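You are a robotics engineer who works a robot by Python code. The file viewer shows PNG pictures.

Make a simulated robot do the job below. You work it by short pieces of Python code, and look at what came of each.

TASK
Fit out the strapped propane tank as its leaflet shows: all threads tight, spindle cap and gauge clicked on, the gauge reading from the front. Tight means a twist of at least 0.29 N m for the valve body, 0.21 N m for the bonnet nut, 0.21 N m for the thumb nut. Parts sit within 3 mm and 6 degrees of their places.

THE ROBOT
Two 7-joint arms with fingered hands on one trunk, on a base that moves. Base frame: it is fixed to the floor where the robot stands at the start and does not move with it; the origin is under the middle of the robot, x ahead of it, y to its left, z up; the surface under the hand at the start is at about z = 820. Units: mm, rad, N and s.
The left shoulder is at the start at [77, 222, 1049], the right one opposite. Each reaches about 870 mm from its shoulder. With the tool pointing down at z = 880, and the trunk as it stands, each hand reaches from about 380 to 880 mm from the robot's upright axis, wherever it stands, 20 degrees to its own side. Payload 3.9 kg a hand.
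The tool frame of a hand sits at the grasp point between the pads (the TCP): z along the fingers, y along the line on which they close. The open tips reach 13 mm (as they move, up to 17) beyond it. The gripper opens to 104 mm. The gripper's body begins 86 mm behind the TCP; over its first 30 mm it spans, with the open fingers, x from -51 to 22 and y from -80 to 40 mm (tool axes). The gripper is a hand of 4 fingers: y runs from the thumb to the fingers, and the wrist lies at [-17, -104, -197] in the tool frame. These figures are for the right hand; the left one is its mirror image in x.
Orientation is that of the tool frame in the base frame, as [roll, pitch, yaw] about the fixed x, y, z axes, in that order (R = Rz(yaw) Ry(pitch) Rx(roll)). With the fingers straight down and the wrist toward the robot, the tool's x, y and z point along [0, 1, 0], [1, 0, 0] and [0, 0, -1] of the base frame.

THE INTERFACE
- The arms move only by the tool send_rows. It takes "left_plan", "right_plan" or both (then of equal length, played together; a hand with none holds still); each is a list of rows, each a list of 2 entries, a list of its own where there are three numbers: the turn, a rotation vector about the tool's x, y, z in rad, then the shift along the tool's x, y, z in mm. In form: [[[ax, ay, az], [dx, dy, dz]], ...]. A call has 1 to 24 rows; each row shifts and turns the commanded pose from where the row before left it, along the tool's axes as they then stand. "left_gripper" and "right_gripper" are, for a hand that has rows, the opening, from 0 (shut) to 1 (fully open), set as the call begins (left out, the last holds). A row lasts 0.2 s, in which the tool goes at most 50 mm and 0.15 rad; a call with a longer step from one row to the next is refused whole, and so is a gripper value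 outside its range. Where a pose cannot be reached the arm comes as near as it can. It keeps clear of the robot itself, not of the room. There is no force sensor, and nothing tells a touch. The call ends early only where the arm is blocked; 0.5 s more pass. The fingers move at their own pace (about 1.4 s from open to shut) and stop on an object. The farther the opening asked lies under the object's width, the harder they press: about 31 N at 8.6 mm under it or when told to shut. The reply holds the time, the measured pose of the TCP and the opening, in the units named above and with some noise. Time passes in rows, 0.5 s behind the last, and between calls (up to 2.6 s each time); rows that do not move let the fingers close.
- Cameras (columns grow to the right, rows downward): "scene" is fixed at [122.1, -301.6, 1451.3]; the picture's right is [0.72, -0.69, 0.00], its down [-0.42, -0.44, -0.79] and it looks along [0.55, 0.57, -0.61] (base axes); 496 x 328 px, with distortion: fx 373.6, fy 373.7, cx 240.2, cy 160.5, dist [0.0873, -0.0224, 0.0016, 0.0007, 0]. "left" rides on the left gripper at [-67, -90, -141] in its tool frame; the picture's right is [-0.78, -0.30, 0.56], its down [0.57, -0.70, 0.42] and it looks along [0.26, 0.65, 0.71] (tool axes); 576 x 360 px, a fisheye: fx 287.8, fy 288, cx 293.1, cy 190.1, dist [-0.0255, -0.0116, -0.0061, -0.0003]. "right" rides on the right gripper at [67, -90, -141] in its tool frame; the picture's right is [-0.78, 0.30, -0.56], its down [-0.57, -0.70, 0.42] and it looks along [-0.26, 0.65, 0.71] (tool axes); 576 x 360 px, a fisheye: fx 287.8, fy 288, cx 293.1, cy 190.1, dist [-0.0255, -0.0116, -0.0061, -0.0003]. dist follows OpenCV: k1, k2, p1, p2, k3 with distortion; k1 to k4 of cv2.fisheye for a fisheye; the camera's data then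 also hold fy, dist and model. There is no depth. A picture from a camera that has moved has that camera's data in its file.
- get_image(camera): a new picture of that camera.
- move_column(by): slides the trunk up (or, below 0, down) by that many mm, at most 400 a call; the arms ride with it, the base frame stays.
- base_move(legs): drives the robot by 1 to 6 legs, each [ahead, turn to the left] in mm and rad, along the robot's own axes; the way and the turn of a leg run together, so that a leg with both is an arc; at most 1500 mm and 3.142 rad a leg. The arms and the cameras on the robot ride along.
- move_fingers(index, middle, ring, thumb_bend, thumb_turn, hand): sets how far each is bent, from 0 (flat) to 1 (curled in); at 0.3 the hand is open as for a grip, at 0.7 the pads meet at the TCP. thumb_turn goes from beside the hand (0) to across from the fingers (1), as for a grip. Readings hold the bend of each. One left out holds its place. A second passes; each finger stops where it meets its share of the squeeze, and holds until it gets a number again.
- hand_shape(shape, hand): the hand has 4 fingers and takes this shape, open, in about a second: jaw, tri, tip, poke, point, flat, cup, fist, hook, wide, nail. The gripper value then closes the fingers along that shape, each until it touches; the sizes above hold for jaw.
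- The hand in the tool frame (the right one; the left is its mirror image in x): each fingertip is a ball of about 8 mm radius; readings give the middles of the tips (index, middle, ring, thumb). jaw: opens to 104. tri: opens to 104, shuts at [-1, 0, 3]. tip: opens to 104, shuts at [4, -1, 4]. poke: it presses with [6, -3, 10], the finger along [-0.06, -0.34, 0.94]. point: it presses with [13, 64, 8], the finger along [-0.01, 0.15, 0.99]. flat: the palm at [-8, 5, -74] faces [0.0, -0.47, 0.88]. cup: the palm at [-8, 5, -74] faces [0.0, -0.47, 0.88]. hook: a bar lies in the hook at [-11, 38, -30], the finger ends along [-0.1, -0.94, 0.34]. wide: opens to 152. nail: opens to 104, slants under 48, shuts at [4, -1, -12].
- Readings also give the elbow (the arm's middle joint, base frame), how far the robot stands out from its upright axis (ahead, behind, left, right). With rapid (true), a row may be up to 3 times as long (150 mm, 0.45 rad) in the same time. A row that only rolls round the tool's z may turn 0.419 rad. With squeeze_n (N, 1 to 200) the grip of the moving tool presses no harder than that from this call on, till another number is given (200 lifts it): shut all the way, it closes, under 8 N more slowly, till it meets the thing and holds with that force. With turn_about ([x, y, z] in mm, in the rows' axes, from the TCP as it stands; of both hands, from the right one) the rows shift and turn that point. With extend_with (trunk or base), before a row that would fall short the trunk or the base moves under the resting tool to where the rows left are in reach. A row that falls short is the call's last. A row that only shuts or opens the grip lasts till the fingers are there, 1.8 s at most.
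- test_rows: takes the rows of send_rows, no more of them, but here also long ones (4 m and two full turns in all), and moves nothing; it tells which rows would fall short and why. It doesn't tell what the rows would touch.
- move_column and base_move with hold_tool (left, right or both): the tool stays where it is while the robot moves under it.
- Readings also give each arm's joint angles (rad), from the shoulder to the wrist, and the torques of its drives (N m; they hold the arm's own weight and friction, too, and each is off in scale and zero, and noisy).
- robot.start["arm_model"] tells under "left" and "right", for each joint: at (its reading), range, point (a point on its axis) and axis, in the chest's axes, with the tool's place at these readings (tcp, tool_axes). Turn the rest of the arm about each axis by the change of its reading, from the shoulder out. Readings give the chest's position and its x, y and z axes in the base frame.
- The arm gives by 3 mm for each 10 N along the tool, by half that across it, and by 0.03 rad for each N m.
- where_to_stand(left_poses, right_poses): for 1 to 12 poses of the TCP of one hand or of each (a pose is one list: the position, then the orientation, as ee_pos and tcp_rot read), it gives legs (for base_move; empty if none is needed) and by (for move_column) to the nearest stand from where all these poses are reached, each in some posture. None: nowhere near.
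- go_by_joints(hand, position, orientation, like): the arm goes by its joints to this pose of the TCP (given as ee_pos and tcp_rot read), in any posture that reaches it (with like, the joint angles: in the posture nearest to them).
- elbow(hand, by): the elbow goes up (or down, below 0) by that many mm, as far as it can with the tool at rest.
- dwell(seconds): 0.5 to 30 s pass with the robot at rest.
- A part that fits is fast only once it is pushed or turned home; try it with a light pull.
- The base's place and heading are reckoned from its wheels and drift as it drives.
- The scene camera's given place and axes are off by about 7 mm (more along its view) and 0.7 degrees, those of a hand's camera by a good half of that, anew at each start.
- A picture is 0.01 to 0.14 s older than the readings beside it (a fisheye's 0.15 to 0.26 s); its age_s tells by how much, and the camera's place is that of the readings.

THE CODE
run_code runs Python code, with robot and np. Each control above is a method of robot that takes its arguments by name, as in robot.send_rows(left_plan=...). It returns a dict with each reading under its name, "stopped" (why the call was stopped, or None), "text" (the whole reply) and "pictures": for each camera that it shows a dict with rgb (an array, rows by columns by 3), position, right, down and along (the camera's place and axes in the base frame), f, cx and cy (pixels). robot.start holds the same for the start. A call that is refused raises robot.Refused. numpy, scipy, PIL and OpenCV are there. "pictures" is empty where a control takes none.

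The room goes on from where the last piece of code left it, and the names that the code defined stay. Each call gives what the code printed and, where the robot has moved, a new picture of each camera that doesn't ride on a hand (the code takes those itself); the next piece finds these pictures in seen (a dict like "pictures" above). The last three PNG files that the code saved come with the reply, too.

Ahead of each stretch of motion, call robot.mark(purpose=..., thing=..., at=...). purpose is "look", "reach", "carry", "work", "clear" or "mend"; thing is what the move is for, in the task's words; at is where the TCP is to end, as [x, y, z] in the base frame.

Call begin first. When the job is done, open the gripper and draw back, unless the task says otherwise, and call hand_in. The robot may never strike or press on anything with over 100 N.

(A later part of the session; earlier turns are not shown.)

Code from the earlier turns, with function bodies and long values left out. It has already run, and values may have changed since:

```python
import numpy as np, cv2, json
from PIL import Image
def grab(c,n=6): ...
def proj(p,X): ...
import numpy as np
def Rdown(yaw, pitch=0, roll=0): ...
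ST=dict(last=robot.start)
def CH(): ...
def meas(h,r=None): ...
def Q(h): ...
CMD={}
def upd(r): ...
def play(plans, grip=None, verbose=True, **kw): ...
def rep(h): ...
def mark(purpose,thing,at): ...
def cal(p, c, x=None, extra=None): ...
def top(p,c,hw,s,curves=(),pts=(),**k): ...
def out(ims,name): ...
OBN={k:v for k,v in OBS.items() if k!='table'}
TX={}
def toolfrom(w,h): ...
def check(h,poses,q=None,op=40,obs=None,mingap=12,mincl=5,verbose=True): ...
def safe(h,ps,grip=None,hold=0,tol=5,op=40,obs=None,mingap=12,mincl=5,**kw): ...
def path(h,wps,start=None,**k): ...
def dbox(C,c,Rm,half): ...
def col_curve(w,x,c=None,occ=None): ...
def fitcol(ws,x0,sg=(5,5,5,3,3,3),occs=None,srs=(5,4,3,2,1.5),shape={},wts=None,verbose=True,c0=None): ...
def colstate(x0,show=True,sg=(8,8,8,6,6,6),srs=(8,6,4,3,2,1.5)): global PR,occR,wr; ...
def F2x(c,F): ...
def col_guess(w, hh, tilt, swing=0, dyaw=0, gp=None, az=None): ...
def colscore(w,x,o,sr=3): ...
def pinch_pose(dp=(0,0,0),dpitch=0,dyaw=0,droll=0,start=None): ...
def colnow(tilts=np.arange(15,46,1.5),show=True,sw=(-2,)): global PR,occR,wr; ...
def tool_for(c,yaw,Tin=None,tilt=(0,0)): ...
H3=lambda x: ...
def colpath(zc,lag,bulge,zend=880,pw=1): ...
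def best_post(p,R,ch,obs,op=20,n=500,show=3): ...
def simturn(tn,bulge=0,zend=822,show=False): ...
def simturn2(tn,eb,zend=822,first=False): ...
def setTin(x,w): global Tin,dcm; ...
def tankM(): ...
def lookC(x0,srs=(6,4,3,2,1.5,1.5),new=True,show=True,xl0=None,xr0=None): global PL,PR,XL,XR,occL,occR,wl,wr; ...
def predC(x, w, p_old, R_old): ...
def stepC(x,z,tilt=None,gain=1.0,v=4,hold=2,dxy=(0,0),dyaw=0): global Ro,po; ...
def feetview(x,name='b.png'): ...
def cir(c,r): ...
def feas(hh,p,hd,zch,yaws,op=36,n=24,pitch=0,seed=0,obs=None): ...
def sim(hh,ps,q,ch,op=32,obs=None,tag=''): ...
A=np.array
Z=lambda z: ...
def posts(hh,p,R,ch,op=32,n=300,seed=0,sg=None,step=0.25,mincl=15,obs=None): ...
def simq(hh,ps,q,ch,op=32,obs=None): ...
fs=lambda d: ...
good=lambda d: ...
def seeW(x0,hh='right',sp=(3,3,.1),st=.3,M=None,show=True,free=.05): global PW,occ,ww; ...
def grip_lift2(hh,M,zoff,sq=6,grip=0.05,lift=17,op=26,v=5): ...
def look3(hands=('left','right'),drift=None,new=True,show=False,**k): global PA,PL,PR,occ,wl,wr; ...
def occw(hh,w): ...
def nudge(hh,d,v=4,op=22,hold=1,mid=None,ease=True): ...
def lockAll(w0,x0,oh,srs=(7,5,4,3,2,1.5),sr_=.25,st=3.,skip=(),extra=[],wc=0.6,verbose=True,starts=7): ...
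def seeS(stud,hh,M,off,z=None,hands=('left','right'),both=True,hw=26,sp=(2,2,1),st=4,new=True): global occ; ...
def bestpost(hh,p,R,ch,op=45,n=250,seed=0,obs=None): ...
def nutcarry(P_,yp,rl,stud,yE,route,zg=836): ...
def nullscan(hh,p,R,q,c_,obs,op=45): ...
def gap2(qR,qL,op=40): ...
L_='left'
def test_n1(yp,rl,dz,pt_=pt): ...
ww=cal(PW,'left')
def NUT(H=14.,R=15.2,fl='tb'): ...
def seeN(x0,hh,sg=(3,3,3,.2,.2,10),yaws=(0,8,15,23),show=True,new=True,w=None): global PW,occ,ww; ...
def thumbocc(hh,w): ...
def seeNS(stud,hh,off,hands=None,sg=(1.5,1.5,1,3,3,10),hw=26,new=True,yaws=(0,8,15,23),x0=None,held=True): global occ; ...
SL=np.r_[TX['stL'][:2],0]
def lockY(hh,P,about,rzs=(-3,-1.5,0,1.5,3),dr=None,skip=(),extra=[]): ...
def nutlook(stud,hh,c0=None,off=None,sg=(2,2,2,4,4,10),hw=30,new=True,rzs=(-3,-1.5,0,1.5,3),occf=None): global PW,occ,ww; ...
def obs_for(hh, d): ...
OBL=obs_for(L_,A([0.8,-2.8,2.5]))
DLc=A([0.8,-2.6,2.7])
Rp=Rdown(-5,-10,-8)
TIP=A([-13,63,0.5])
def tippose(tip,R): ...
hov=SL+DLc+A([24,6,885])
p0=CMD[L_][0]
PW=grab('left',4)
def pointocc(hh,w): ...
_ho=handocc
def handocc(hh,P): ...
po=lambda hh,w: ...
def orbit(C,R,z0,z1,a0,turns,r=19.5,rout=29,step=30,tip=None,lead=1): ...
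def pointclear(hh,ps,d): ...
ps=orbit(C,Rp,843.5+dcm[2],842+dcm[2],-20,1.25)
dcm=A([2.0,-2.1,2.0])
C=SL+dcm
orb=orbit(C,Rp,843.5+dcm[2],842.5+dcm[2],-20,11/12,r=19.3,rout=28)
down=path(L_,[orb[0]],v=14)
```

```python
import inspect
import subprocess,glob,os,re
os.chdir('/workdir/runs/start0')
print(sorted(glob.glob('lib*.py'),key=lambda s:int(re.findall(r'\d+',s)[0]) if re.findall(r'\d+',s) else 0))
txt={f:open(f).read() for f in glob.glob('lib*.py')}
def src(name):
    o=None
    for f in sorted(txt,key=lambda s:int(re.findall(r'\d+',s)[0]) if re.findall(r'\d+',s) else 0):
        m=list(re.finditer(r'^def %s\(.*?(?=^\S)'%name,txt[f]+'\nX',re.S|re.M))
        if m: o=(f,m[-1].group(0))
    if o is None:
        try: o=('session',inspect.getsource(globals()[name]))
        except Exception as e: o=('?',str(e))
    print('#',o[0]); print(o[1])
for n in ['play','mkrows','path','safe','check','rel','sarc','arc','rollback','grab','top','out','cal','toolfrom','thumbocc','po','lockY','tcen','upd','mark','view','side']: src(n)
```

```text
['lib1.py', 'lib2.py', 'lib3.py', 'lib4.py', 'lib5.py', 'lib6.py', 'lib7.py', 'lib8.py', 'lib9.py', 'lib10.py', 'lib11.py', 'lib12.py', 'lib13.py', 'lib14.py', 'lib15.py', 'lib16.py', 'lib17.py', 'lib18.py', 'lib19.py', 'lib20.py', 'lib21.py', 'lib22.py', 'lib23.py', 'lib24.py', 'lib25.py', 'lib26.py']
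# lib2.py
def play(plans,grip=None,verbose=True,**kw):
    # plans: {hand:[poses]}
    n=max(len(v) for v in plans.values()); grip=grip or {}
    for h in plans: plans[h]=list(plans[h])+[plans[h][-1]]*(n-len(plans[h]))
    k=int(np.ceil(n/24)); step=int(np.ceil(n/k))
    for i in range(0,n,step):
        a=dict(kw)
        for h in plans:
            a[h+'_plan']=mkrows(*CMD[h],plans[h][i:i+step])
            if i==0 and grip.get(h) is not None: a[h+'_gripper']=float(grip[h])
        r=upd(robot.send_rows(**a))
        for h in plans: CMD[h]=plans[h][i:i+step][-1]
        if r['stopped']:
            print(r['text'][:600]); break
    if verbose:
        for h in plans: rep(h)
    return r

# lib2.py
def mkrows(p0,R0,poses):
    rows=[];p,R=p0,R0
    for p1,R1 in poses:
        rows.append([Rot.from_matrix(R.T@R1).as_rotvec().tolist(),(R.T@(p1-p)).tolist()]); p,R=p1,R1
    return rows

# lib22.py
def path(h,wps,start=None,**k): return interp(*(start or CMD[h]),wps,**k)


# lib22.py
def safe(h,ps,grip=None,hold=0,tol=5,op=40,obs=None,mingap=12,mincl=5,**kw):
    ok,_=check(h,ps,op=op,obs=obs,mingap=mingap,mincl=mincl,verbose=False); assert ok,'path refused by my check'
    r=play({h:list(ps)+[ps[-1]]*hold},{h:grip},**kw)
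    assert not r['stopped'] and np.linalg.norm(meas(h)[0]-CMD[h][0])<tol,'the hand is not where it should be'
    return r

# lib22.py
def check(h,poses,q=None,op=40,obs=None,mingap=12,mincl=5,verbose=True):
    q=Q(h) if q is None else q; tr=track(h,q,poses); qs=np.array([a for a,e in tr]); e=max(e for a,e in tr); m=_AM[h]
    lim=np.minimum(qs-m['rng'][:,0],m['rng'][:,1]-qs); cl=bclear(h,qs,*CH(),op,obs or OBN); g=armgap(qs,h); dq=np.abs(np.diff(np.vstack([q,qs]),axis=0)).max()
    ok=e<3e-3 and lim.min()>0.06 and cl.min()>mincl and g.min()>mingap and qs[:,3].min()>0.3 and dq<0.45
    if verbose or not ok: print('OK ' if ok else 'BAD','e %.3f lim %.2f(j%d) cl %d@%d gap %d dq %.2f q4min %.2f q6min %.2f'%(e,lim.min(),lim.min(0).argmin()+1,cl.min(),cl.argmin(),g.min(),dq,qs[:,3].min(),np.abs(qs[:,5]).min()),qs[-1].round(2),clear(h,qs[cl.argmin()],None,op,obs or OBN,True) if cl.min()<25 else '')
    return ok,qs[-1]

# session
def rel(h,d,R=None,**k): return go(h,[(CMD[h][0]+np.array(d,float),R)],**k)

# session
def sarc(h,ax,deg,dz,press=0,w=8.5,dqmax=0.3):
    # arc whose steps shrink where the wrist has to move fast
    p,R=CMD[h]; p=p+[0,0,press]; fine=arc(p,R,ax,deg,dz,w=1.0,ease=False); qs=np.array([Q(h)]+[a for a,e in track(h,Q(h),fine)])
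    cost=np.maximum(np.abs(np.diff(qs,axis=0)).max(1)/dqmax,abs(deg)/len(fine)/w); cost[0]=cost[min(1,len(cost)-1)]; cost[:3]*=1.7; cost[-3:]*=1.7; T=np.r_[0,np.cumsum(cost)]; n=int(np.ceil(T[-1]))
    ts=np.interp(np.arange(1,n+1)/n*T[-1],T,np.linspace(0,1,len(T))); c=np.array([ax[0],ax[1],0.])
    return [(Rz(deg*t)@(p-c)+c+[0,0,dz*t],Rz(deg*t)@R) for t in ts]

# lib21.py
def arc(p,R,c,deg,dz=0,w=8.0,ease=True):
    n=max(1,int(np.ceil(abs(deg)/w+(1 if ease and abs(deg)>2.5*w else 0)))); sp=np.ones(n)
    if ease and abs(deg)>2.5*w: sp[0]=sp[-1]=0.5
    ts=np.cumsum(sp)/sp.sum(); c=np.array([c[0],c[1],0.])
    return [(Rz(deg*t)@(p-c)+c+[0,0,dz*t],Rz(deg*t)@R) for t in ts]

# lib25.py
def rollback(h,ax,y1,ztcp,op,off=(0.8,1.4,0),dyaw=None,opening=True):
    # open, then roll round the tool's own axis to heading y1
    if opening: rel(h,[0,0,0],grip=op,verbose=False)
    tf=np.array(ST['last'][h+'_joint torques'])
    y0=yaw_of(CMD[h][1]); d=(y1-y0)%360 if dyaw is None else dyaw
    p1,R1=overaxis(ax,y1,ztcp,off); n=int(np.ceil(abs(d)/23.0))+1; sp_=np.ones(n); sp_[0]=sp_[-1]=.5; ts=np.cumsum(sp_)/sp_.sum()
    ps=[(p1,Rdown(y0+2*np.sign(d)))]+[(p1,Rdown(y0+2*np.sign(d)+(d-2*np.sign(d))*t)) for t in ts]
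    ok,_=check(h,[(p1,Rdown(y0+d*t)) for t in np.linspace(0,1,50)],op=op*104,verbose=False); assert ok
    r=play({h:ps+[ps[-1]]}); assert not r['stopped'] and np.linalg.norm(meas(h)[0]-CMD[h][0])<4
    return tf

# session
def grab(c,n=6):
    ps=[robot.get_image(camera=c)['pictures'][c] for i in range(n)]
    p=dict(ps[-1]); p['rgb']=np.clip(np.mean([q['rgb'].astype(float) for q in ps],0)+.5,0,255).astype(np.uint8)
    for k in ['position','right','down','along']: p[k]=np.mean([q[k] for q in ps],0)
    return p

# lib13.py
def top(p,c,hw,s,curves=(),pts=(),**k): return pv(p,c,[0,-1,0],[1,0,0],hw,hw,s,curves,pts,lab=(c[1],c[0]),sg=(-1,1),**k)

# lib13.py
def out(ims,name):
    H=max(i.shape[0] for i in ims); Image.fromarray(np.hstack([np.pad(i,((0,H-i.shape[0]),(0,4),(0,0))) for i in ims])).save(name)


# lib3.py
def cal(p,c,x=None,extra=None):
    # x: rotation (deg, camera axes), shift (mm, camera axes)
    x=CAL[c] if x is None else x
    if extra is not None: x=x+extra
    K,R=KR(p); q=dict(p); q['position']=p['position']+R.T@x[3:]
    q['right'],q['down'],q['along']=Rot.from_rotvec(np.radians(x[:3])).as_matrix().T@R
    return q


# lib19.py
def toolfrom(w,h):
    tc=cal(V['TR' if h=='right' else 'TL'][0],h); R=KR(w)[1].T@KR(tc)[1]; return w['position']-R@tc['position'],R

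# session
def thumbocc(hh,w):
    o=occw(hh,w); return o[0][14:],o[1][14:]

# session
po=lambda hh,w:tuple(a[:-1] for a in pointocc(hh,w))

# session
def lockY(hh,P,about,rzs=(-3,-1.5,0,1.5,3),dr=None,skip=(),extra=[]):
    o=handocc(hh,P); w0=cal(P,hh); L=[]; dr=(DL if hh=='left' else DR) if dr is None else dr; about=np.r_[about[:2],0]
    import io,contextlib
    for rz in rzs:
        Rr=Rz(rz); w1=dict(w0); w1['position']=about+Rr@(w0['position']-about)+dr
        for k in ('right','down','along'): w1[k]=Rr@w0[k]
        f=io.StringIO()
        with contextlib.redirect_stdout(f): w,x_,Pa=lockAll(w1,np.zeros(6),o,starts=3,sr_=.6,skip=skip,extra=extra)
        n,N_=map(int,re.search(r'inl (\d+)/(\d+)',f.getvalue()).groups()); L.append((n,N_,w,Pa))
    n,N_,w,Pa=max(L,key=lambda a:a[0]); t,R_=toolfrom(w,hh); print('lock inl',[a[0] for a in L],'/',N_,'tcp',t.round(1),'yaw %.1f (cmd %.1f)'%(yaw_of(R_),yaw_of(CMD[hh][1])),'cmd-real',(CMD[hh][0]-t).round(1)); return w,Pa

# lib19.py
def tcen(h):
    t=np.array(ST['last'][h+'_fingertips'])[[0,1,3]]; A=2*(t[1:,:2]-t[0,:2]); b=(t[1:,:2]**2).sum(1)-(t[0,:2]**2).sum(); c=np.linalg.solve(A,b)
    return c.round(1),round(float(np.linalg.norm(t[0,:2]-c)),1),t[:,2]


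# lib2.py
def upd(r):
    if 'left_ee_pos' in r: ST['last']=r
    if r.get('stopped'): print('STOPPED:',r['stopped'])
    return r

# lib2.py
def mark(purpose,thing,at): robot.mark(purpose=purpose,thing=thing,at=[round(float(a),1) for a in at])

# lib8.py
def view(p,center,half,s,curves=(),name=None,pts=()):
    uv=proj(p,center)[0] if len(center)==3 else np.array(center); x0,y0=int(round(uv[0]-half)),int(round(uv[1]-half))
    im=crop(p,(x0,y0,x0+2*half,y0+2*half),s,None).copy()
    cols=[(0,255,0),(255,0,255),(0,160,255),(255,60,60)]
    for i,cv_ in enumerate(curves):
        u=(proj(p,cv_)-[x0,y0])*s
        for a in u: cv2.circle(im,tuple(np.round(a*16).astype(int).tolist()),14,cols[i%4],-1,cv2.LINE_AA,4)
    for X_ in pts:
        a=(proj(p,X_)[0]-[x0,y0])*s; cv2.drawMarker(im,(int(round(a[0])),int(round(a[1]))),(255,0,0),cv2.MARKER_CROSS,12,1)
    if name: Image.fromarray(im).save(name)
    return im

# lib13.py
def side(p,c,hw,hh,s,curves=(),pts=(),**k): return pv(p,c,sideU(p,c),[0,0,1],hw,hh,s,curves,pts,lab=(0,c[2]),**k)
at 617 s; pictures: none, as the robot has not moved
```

```python
PL=grab('left',4); PS=grab('scene',6); PR=grab('right',4)
Image.fromarray(cv2.resize(PL['rgb'],None,fx=2,fy=2,interpolation=cv2.INTER_CUBIC)).save('a.png')
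Image.fromarray(cv2.resize(PS['rgb'],None,fx=2.5,fy=2.5,interpolation=cv2.INTER_CUBIC)).save('b.png')
Image.fromarray(cv2.resize(PR['rgb'],None,fx=2,fy=2,interpolation=cv2.INTER_CUBIC)).save('c.png')
print(CMD['left'][0], meas('left')[0], ST['last']['left_fingertips'])
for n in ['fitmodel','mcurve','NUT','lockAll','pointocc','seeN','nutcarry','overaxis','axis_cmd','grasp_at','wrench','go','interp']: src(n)
```

```text
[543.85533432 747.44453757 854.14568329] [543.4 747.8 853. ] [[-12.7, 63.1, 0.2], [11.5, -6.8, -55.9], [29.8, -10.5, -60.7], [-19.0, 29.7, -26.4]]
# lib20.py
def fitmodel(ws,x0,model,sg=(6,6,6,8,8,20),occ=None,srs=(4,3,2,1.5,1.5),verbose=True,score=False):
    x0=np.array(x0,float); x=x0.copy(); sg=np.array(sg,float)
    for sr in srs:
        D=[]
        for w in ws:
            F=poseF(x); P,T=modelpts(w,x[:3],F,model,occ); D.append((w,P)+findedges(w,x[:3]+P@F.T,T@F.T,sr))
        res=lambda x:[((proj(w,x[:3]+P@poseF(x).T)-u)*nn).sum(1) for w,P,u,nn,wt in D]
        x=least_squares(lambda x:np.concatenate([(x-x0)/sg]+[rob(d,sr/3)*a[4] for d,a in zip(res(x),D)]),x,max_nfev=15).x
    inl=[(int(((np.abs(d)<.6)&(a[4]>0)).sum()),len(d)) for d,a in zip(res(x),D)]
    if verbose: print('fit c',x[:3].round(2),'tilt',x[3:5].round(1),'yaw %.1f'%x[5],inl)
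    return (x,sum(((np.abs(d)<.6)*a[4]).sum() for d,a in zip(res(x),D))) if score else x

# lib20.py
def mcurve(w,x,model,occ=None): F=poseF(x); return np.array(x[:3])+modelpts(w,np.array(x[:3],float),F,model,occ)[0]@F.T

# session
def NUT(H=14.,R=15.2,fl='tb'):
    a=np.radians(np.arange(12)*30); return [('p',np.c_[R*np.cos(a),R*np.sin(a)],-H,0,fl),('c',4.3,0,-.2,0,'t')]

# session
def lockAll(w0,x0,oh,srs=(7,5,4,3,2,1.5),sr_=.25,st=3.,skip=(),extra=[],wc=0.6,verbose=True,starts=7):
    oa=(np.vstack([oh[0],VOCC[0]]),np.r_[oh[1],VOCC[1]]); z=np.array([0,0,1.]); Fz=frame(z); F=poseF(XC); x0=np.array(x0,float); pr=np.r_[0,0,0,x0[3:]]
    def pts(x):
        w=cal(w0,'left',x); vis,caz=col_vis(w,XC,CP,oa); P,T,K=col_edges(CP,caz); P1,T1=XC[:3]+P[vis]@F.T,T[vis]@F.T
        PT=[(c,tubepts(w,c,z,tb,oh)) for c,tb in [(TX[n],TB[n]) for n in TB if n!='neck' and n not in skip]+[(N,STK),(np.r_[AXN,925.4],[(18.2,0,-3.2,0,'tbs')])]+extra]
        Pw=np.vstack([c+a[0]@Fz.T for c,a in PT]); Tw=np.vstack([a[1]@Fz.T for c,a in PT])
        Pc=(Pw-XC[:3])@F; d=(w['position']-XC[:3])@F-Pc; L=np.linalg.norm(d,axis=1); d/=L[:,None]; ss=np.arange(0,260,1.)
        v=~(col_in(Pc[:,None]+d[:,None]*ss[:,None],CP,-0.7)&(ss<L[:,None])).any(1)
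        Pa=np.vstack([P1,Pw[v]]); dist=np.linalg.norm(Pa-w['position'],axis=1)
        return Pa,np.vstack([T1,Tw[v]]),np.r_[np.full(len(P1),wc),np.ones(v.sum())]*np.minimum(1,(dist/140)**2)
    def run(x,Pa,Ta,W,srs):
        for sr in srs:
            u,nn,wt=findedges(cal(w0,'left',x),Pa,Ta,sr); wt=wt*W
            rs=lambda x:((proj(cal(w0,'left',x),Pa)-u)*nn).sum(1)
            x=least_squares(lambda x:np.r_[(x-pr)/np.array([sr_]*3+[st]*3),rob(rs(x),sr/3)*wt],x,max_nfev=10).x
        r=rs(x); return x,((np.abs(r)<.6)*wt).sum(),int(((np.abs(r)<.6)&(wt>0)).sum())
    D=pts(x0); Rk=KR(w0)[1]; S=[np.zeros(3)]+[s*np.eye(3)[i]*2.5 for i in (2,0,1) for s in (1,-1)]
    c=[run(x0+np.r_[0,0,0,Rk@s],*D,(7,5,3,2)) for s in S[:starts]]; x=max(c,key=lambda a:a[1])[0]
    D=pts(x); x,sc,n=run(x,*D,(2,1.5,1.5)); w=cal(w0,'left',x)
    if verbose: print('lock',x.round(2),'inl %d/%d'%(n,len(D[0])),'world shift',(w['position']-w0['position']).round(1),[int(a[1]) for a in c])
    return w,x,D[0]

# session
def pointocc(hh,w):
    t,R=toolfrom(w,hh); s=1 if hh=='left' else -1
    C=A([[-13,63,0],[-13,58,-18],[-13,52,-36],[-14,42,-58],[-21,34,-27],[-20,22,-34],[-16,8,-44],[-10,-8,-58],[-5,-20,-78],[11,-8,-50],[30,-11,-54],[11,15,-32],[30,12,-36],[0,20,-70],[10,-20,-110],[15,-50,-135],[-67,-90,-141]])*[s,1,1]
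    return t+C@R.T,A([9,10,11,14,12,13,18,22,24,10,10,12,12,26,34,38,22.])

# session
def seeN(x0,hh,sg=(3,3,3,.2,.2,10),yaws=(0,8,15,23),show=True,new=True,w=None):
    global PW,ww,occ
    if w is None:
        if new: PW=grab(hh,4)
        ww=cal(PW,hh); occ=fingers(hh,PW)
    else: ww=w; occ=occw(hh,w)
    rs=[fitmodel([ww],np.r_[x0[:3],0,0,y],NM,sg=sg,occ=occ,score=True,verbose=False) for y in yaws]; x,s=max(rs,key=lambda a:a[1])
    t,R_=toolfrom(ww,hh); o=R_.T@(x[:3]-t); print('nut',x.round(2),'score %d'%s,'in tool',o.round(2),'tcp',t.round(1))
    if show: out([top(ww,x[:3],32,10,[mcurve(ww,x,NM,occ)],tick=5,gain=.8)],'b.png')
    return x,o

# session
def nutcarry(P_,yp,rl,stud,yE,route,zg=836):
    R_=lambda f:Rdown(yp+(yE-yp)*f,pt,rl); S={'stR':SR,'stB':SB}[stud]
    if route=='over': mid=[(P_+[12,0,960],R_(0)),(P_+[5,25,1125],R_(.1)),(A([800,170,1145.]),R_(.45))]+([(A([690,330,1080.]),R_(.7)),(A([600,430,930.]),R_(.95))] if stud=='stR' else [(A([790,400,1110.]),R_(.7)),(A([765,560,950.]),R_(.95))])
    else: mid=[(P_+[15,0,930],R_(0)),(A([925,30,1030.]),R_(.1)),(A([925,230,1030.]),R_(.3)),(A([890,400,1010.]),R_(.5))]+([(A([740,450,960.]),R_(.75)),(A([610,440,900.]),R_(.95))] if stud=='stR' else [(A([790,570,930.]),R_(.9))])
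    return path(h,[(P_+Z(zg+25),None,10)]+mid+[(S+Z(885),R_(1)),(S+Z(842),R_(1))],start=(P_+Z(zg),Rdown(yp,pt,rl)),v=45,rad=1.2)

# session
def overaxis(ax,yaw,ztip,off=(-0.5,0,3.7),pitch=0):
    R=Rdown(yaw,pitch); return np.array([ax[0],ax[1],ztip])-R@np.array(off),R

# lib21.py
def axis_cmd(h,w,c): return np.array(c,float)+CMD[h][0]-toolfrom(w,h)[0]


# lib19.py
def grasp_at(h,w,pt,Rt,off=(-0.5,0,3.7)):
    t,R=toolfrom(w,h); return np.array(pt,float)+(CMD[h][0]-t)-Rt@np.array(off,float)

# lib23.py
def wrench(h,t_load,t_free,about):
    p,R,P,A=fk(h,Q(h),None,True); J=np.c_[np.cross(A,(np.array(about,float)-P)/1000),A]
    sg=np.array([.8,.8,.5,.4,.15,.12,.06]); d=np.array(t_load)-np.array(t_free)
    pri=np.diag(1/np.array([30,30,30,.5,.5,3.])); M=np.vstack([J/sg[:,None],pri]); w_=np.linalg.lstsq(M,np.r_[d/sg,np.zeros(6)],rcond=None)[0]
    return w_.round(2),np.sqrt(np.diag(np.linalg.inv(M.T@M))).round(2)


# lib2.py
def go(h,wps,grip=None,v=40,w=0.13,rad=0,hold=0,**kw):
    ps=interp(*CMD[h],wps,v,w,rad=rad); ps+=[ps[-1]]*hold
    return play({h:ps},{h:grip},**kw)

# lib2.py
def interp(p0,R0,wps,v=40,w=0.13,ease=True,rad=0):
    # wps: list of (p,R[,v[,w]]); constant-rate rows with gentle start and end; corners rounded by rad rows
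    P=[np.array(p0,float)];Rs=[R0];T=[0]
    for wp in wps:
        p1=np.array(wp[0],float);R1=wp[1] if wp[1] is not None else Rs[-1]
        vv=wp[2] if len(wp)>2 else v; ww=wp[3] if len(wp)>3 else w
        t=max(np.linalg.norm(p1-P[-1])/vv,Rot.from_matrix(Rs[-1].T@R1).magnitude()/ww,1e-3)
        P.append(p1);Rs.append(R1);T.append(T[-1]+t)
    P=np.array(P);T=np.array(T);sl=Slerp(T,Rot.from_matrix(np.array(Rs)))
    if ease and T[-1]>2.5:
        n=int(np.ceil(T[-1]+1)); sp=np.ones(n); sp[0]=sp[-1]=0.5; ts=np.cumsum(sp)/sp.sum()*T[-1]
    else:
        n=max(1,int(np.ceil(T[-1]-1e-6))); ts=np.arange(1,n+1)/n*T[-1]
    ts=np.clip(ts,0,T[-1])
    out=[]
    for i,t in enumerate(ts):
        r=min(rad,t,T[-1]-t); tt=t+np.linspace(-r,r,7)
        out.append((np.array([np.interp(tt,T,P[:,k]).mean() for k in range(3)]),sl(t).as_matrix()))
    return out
at 617 s; pictures: a.png, b.png, c.png
```

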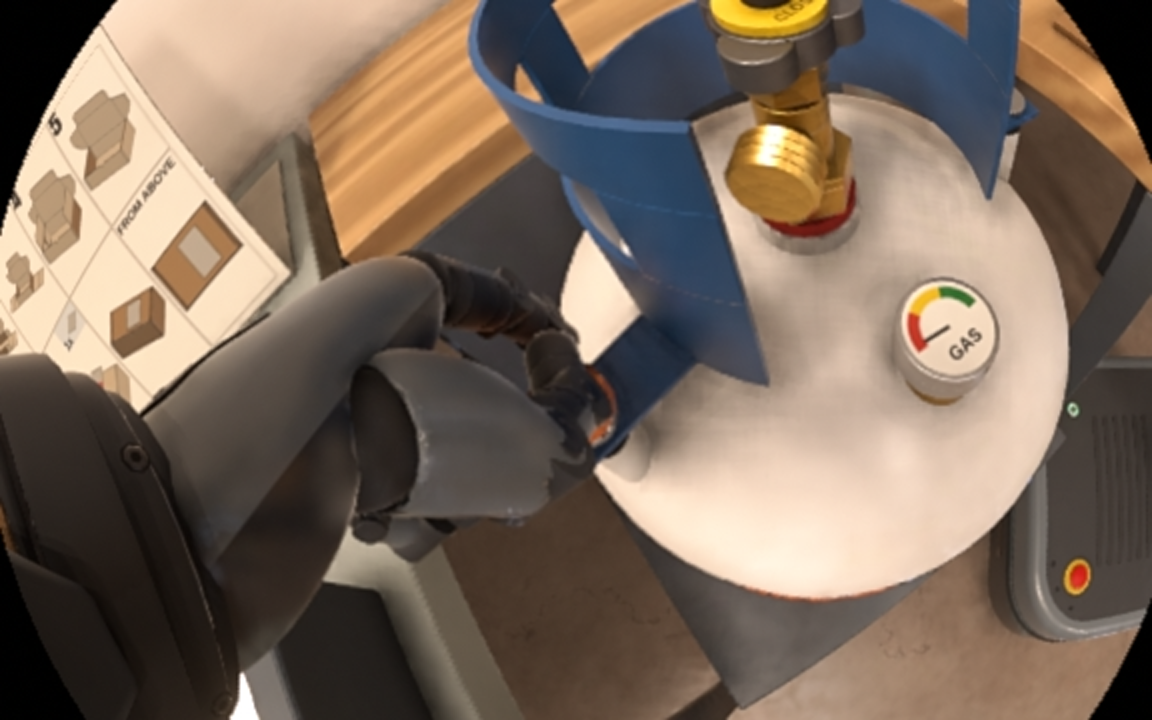

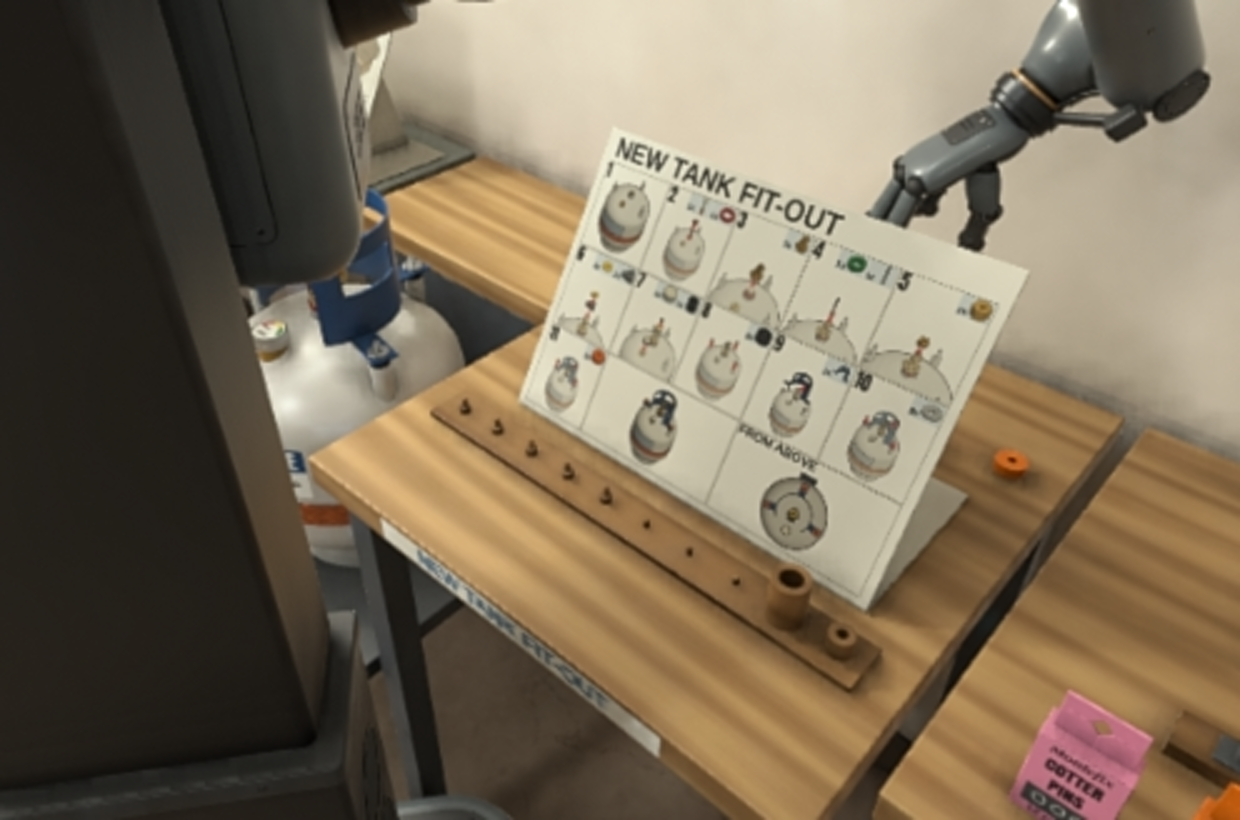

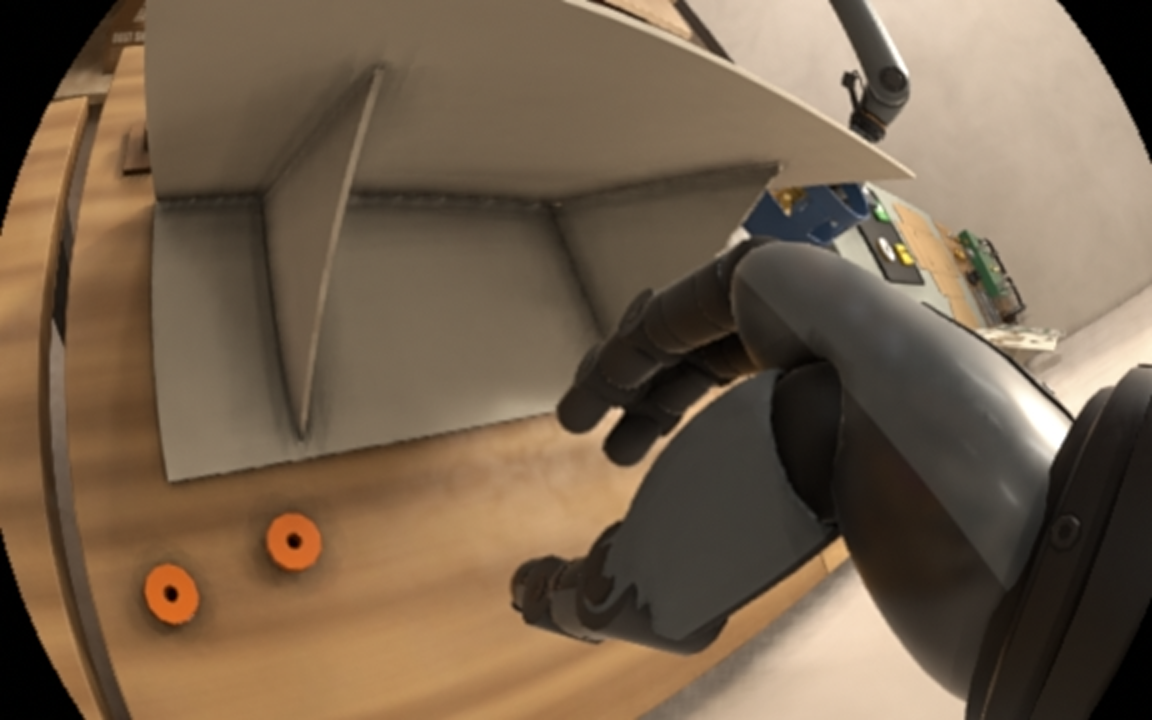

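```python
print(dcm,SL,TIP,(CMD['left'][0]+CMD['left'][1]@TIP).round(1),(meas('left')[0]+meas('left')[1]@TIP).round(1))
C=SL+dcm; print(C)
tipc=CMD['left'][0]+Rp@TIP; a0=np.degrees(np.arctan2(*(tipc-C)[[1,0]])); print(a0,np.hypot(*(tipc-C)[:2]))
for turns in (240/360,600/360):
    ps=orbit(C,Rp,844,843,a0-15,turns,r=19.3)
    print(len(ps),pointclear('left',ps,dcm)); check('left',ps,op=40,obs=OBL)
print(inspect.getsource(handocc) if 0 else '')
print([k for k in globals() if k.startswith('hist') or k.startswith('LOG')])
```

```text
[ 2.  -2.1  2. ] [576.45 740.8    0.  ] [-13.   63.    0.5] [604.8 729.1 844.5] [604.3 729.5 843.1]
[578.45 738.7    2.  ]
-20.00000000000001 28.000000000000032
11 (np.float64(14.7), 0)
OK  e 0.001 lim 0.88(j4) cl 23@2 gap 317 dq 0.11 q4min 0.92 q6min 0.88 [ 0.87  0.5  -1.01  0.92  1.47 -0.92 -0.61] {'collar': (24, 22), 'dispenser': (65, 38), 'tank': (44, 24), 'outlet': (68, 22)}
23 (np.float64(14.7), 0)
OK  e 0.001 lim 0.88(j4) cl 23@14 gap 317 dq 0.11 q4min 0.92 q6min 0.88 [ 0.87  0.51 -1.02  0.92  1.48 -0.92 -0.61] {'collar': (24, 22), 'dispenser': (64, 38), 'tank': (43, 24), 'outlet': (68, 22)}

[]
at 617 s; pictures: none, as the robot has not moved
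```

```python
ps=orbit(C,Rp,843.5,842.5,-40,210/360,r=19.3,rout=30)
print(pointclear('left',ps,dcm))
mark('work','thumb nut',ps[-1][0])
r=safe('left',ps,hold=1,obs=OBL)
print(r['left_fingertips'])
x=nutlook('stL','left',c0=np.r_[SL[:2],846],sg=(1,1,3,1,1,10),occf=po)
Image.fromarray(cv2.resize(PW['rgb'],None,fx=2,fy=2,interpolation=cv2.INTER_CUBIC)).save('b.png')
```

```text
(np.float64(14.3), 0)
left t 619.9 pos [522.5 786.7 853.1] err [-0.3  0.1  1. ] rot err [ 0.   0.1 -0. ] w 96.3 q [ 0.86  0.54 -1.01  0.94  1.48 -0.93 -0.62]
[[-12.7, 63.1, 0.2], [11.5, -6.8, -55.9], [29.8, -10.5, -60.7], [-19.0, 29.7, -26.4]]
lock inl [289, 345, 356, 369, 365] / 719 tcp [521.7 788.8 849.5] yaw -4.6 (cmd -5.0) cmd-real [ 1.1 -2.3  2.7]
nut [576.31 741.2  847.57   0.17  -0.03  32.53] score 73 in tool [-43.88  57.66  -2.51] to stud [-0.14  0.4   5.97]
at 620 s; pictures: scene, a.png, b.png
```

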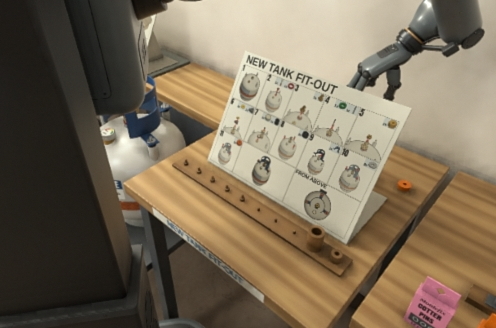

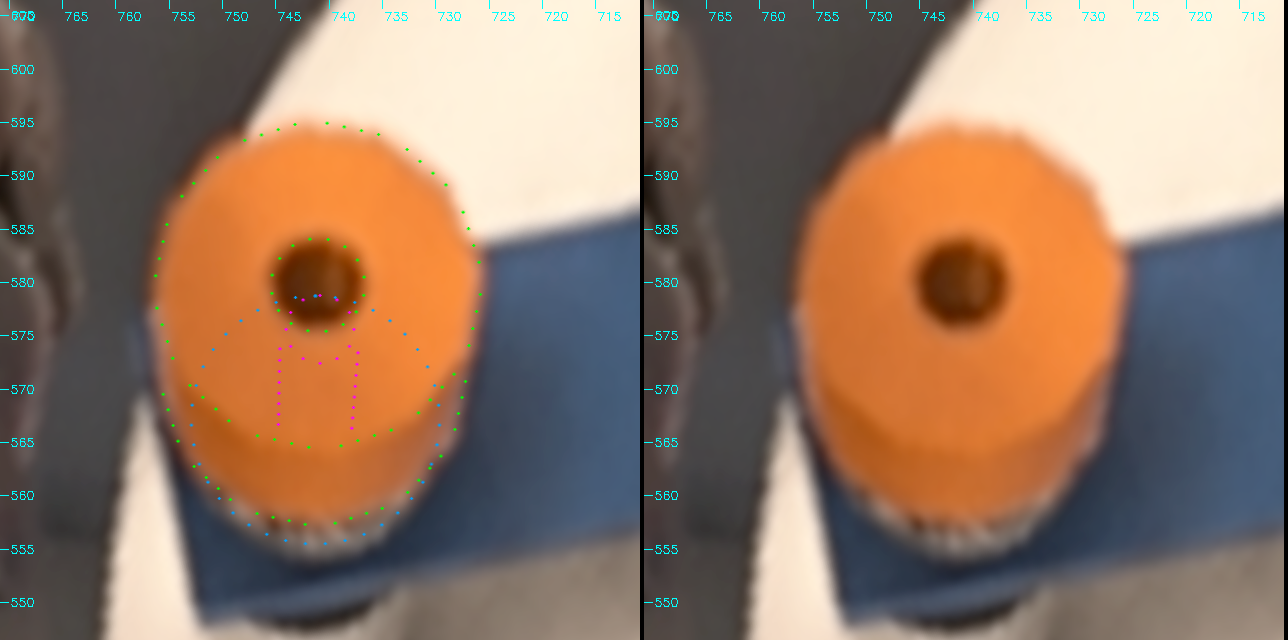

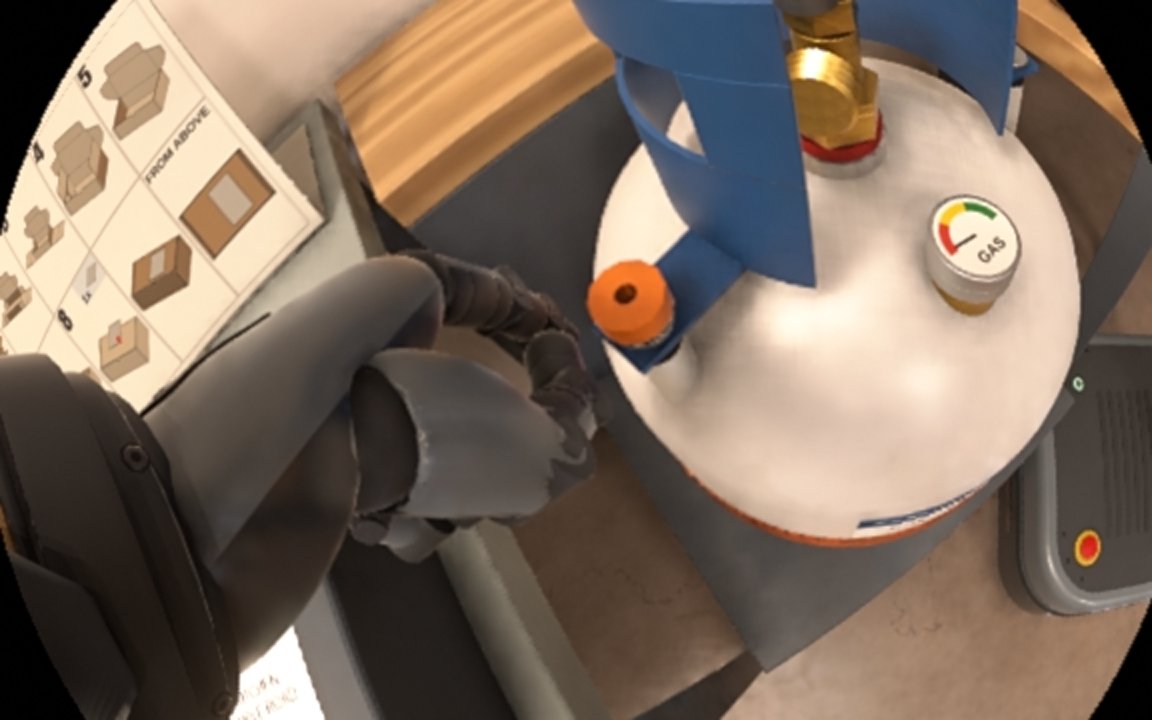

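```python
def lastaz(hh,C,R,tip=None):
    t=CMD[hh][0]+R@(TIP if tip is None else tip); return np.degrees(np.arctan2(*(t-C)[[1,0]]))
C=SL+A([1.3,-2.2,2]); a0=lastaz('left',C,Rp); print(a0)
ps=orbit(C,Rp,843,842,a0-25,660/360,r=19.3,rout=30,lead=0)
print(len(ps),pointclear('left',ps,dcm))
mark('work','thumb nut',ps[-1][0])
r=safe('left',ps,hold=1,obs=OBL)
x=nutlook('stL','left',c0=np.r_[SL[:2],845],sg=(1,1,3,1,1,10),occf=po)
```

```text
78.72612804826336
24 (np.float64(14.6), 0)
left t 625.7 pos [519.1 787.7 851. ] err [-1.   1.  -0.6] rot err [ 0.   0.1 -0.1] w 0.0 q [ 0.86  0.55 -1.02  0.95  1.5  -0.92 -0.62]
lock inl [326, 334, 353, 357, 353] / 714 tcp [518.4 789.3 848.2] yaw -4.6 (cmd -5.0) cmd-real [ 1.8 -2.6  3.5]
nut [576.11 741.2  846.47   0.18   0.04   4.53] score 77 in tool [-44.25  60.7   -3.14] to stud [-0.34  0.4   4.87]
at 626 s; pictures: scene, a.png
```

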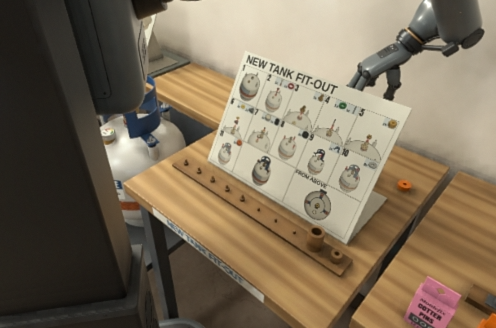

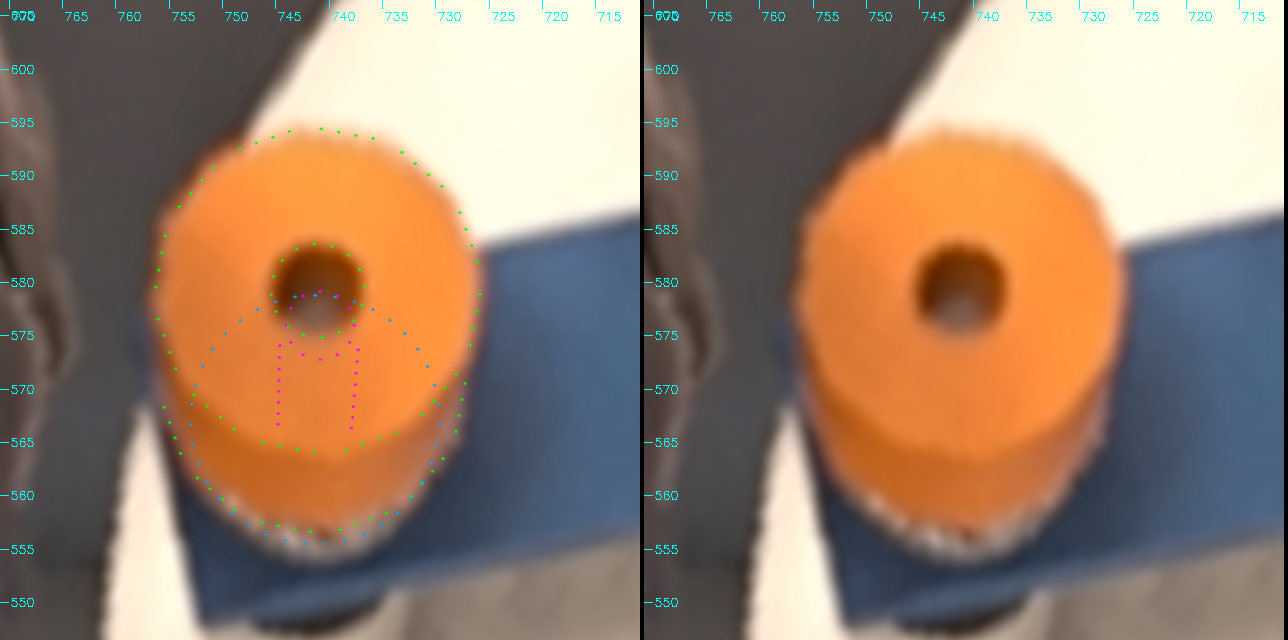

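```python
P8=grab('left',12); w8=dict(ww); w8['rgb']=P8['rgb']
uv=proj(w8,np.r_[SL[:2],838])[0]; x0,y0=int(uv[0]-36),int(uv[1]-36)
im=cv2.resize(P8['rgb'][y0:y0+72,x0:x0+72],None,fx=12,fy=12,interpolation=cv2.INTER_LANCZOS4)
im2=np.clip(255*(im/255.)**0.6,0,255).astype(np.uint8)
out([im2],'a.png')
d=np.r_[SL[:2],838]-ww['position']; print(ww['position'],d,np.linalg.norm(d),np.degrees(np.arctan2(np.hypot(*d[:2]),-d[2])))
print(ST['last']['left_fingertips'])
```

```text
[ 451.12683525  747.58041024 1014.82746288] [ 125.32316475   -6.78041024 -176.82746288] 216.8405432945085 35.365908479147336
[[-12.7, 63.1, 0.2], [11.5, -6.8, -55.9], [29.8, -10.5, -60.7], [-19.0, 29.7, -26.4]]
at 626 s; pictures: a.png
```

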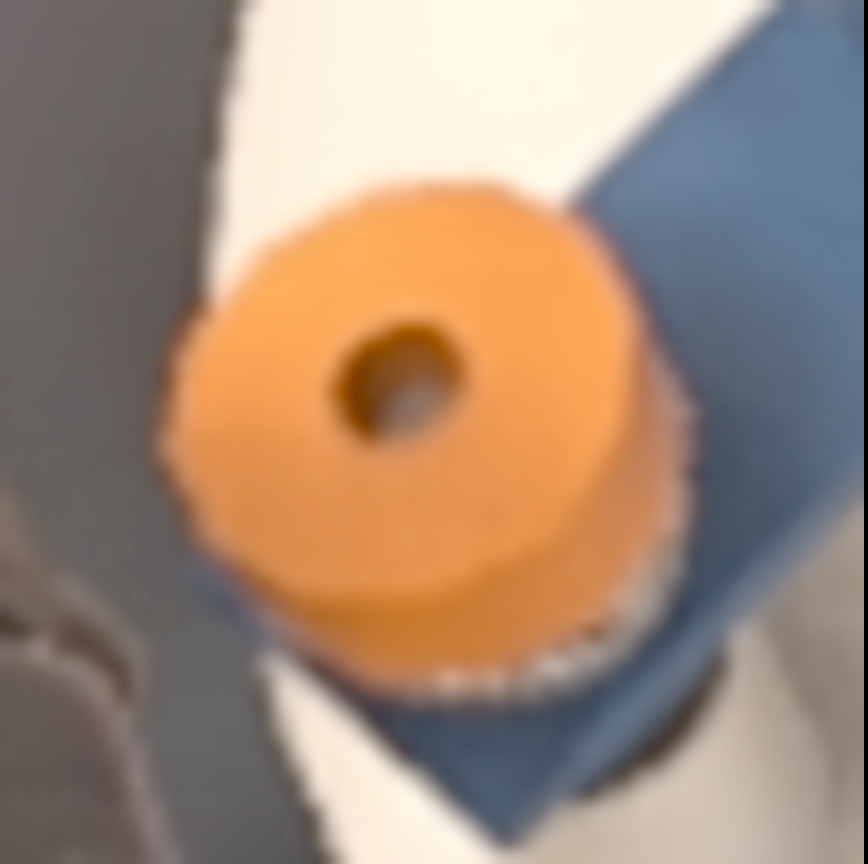

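```python
xprev=x.copy(); wprev=dict(w8)
C=SL+A([1.3,-2.0,2]); a0=lastaz('left',C,Rp); print(a0)
ps=orbit(C,Rp,843,842.5,a0-25,300/360,r=18.8,rout=30,lead=0)
print(len(ps),pointclear('left',ps,dcm))
r=safe('left',ps,hold=1,obs=OBL)
x=nutlook('stL','left',c0=np.r_[SL[:2],845],sg=(1,1,3,1,1,10),occf=po)
P8=grab('left',10); w8=dict(ww); w8['rgb']=P8['rgb']
out([top(w,np.r_[SL[:2],842],24,14,[],tick=5,gain=.8) for w in (wprev,w8)],'b.png')
```

```text
83.68410731543547
12 (np.float64(15.5), 0)
left t 628.7 pos [518.1 787.6 853. ] err [0.6 0.5 0.9] rot err [ 0.   0.1 -0.1] w 0.0 q [ 0.86  0.56 -1.03  0.96  1.5  -0.92 -0.62]
lock inl [285, 355, 358, 363, 366] / 717 tcp [516.6 788.7 849.3] yaw -4.5 (cmd -5.0) cmd-real [ 0.9 -1.6  2.8]
nut [576.14 741.25 845.78   0.18   0.19  27.21] score 73 in tool [-43.39  62.66  -1.9 ] to stud [-0.31  0.45  4.18]
at 629 s; pictures: scene, a.png, b.png
```

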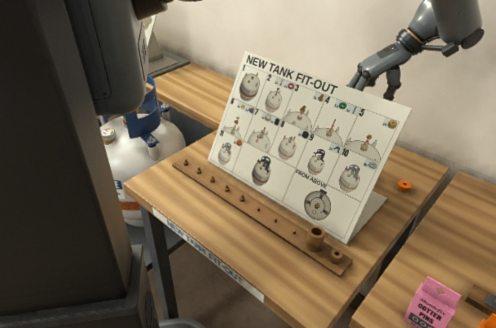

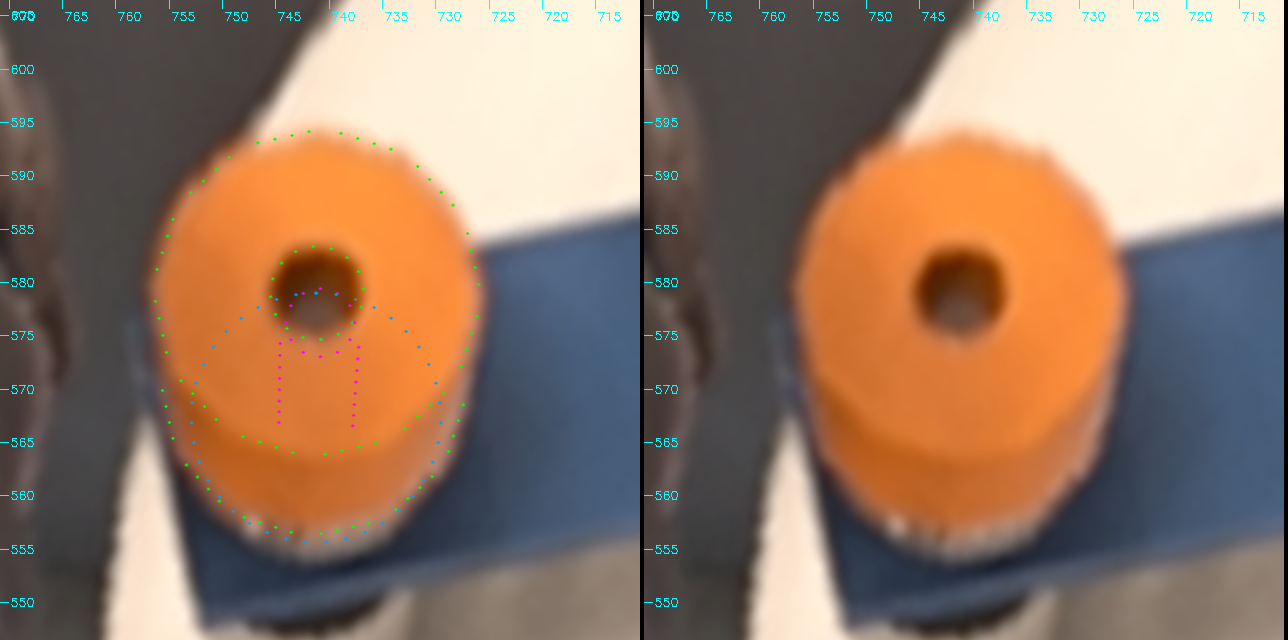

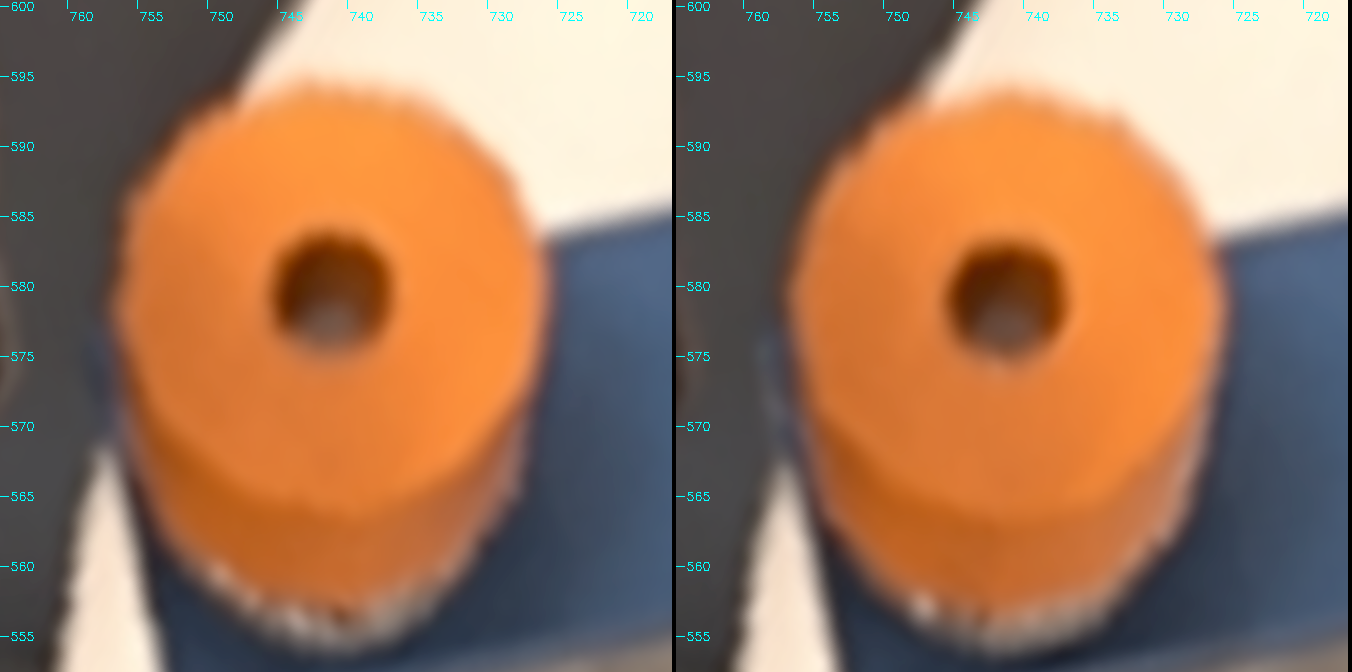

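```python
xprev=x.copy(); wprev=dict(w8)
a0=lastaz('left',C,Rp); print(a0)
ps=orbit(C,Rp,842.5,842,a0-25,(4*360-60)/360,r=18.5,rout=30,lead=0)
print(len(ps),pointclear('left',ps,dcm))
r=safe('left',ps,hold=0,obs=OBL)
x=nutlook('stL','left',c0=np.r_[SL[:2],844],sg=(1,1,3,1,1,10),occf=po)
P8=grab('left',10); w8=dict(ww); w8['rgb']=P8['rgb']
out([top(w,np.r_[SL[:2],842],24,14,[],tick=5,gain=.8) for w in (wprev,w8)],'b.png')
```

```text
88.68410731543553
48 (np.float64(15.4), 0)
STOPPED: stopped in row 24 (left hand): the arm was blocked; the commanded pose is now the measured one
time: 639.4
left_ee_pos: [510.6, 755.5, 847.2]
left_tcp_rot: [-2.986, 0.186, 1.373]
left_gripper_width: 96.1
left_shape: point
left_bend: [0.38, 1.0, 1.0, 0.99, 0.87]
left_fingertips: [[-10.8, 48.8, 3.1], [11.5, -6.8, -55.9], [29.8, -10.5, -60.7], [-19.0, 29.7, -26.4]]
left_joint angles: [0.824, 0.585, -1.037, 1.056, 1.559, -0.965, -0.709]
left_joint torques: [20.83, 3.98, 5.6, 3.21, -0.43, 1.14, 0.03]
left_elbow: [183.8, 640.1, 1202.1]
right_ee_pos: [915.0, 26.0, 1001.8]
right_tcp_rot: [-3.12, 0.0, -2.351]
right_gripper_width: 42.0
right_shape: tri
right_bend: [0.53, 0.53, 0.95, 0.55, 1.0]
ri
left t 639.4 pos [510.6 755.5 847.2] err [ -4.3 -31.6  -4.4] rot err [-2.9 -0.8 -7.5] w 96.1 q [ 0.82  0.58 -1.04  1.06  1.56 -0.96 -0.71]
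Traceback (most recent call last):
  File "code378", line 5, in <module>
    r=safe('left',ps,hold=0,obs=OBL)
AssertionError: the hand is not where it should be
at 639 s; pictures: scene
```

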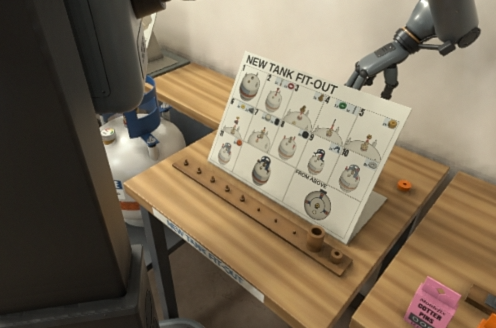

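```python
r=ST['last']; print(r['text'])
PL=grab('left',6); PS=grab('scene',6)
Image.fromarray(cv2.resize(PL['rgb'],None,fx=2,fy=2,interpolation=cv2.INTER_CUBIC)).save('a.png')
Image.fromarray(cv2.resize(PS['rgb'][40:240,60:260],None,fx=4,fy=4,interpolation=cv2.INTER_CUBIC)).save('b.png')
p,R=meas('left'); t=p+R@A(r['left_fingertips'][0]); print('tip',t.round(1),(t-C).round(1),np.hypot(*(t-C)[:2]),np.degrees(np.arctan2(*(t-C)[[1,0]])))
print(CMD['right'][0])
```

```text
time: 639.4
left_ee_pos: [510.6, 755.5, 847.2]
left_tcp_rot: [-2.986, 0.186, 1.373]
left_gripper_width: 96.1
left_shape: point
left_bend: [0.38, 1.0, 1.0, 0.99, 0.87]
left_fingertips: [[-10.8, 48.8, 3.1], [11.5, -6.8, -55.9], [29.8, -10.5, -60.7], [-19.0, 29.7, -26.4]]
left_joint angles: [0.824, 0.585, -1.037, 1.056, 1.559, -0.965, -0.709]
left_joint torques: [20.83, 3.98, 5.6, 3.21, -0.43, 1.14, 0.03]
left_elbow: [183.8, 640.1, 1202.1]
right_ee_pos: [915.0, 26.0, 1001.8]
right_tcp_rot: [-3.12, 0.0, -2.351]
right_gripper_width: 42.0
right_shape: tri
right_bend: [0.53, 0.53, 0.95, 0.55, 1.0]
right_fingertips: [[9.0, 30.1, 3.9], [-11.1, 30.0, 4.8], [-30.3, -6.8, -54.0], [-0.1, -30.4, 2.9]]
right_joint angles: [0.92, 1.831, -2.138, 1.141, -0.127, 1.332, 0.421]
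right_joint torques: [2.54, 12.19, 2.72, -5.4, 0.61, 0.4, 0.11]
right_elbow: [720.4, -29.4, 1405.8]
left joints allow a turn about the tool's z of: [0.349, -2.443]
trunk travel left (down, up): [-802.0, 138.0]
robot x, y, heading: [260.7, 196.2, 0.912]
stands out: [671.0, 240.0, 407.0, 789.0]
chest position: [255.8, 201.2, 1347.7]
chest axes: [[0.6138, 0.7895, -0.0021], [-0.7895, 0.6138, -0.0029], [-0.001, 0.0034, 1.0]]
stopped in row 24 (left hand): the arm was blocked; the commanded pose is now the measured one
tip [554.9 733.8 838.8] [-22.8  -5.  836.8] 23.36636272443285 -167.61222965230186
[ 915.   20. 1000.]
at 639 s; pictures: a.png, b.png
```

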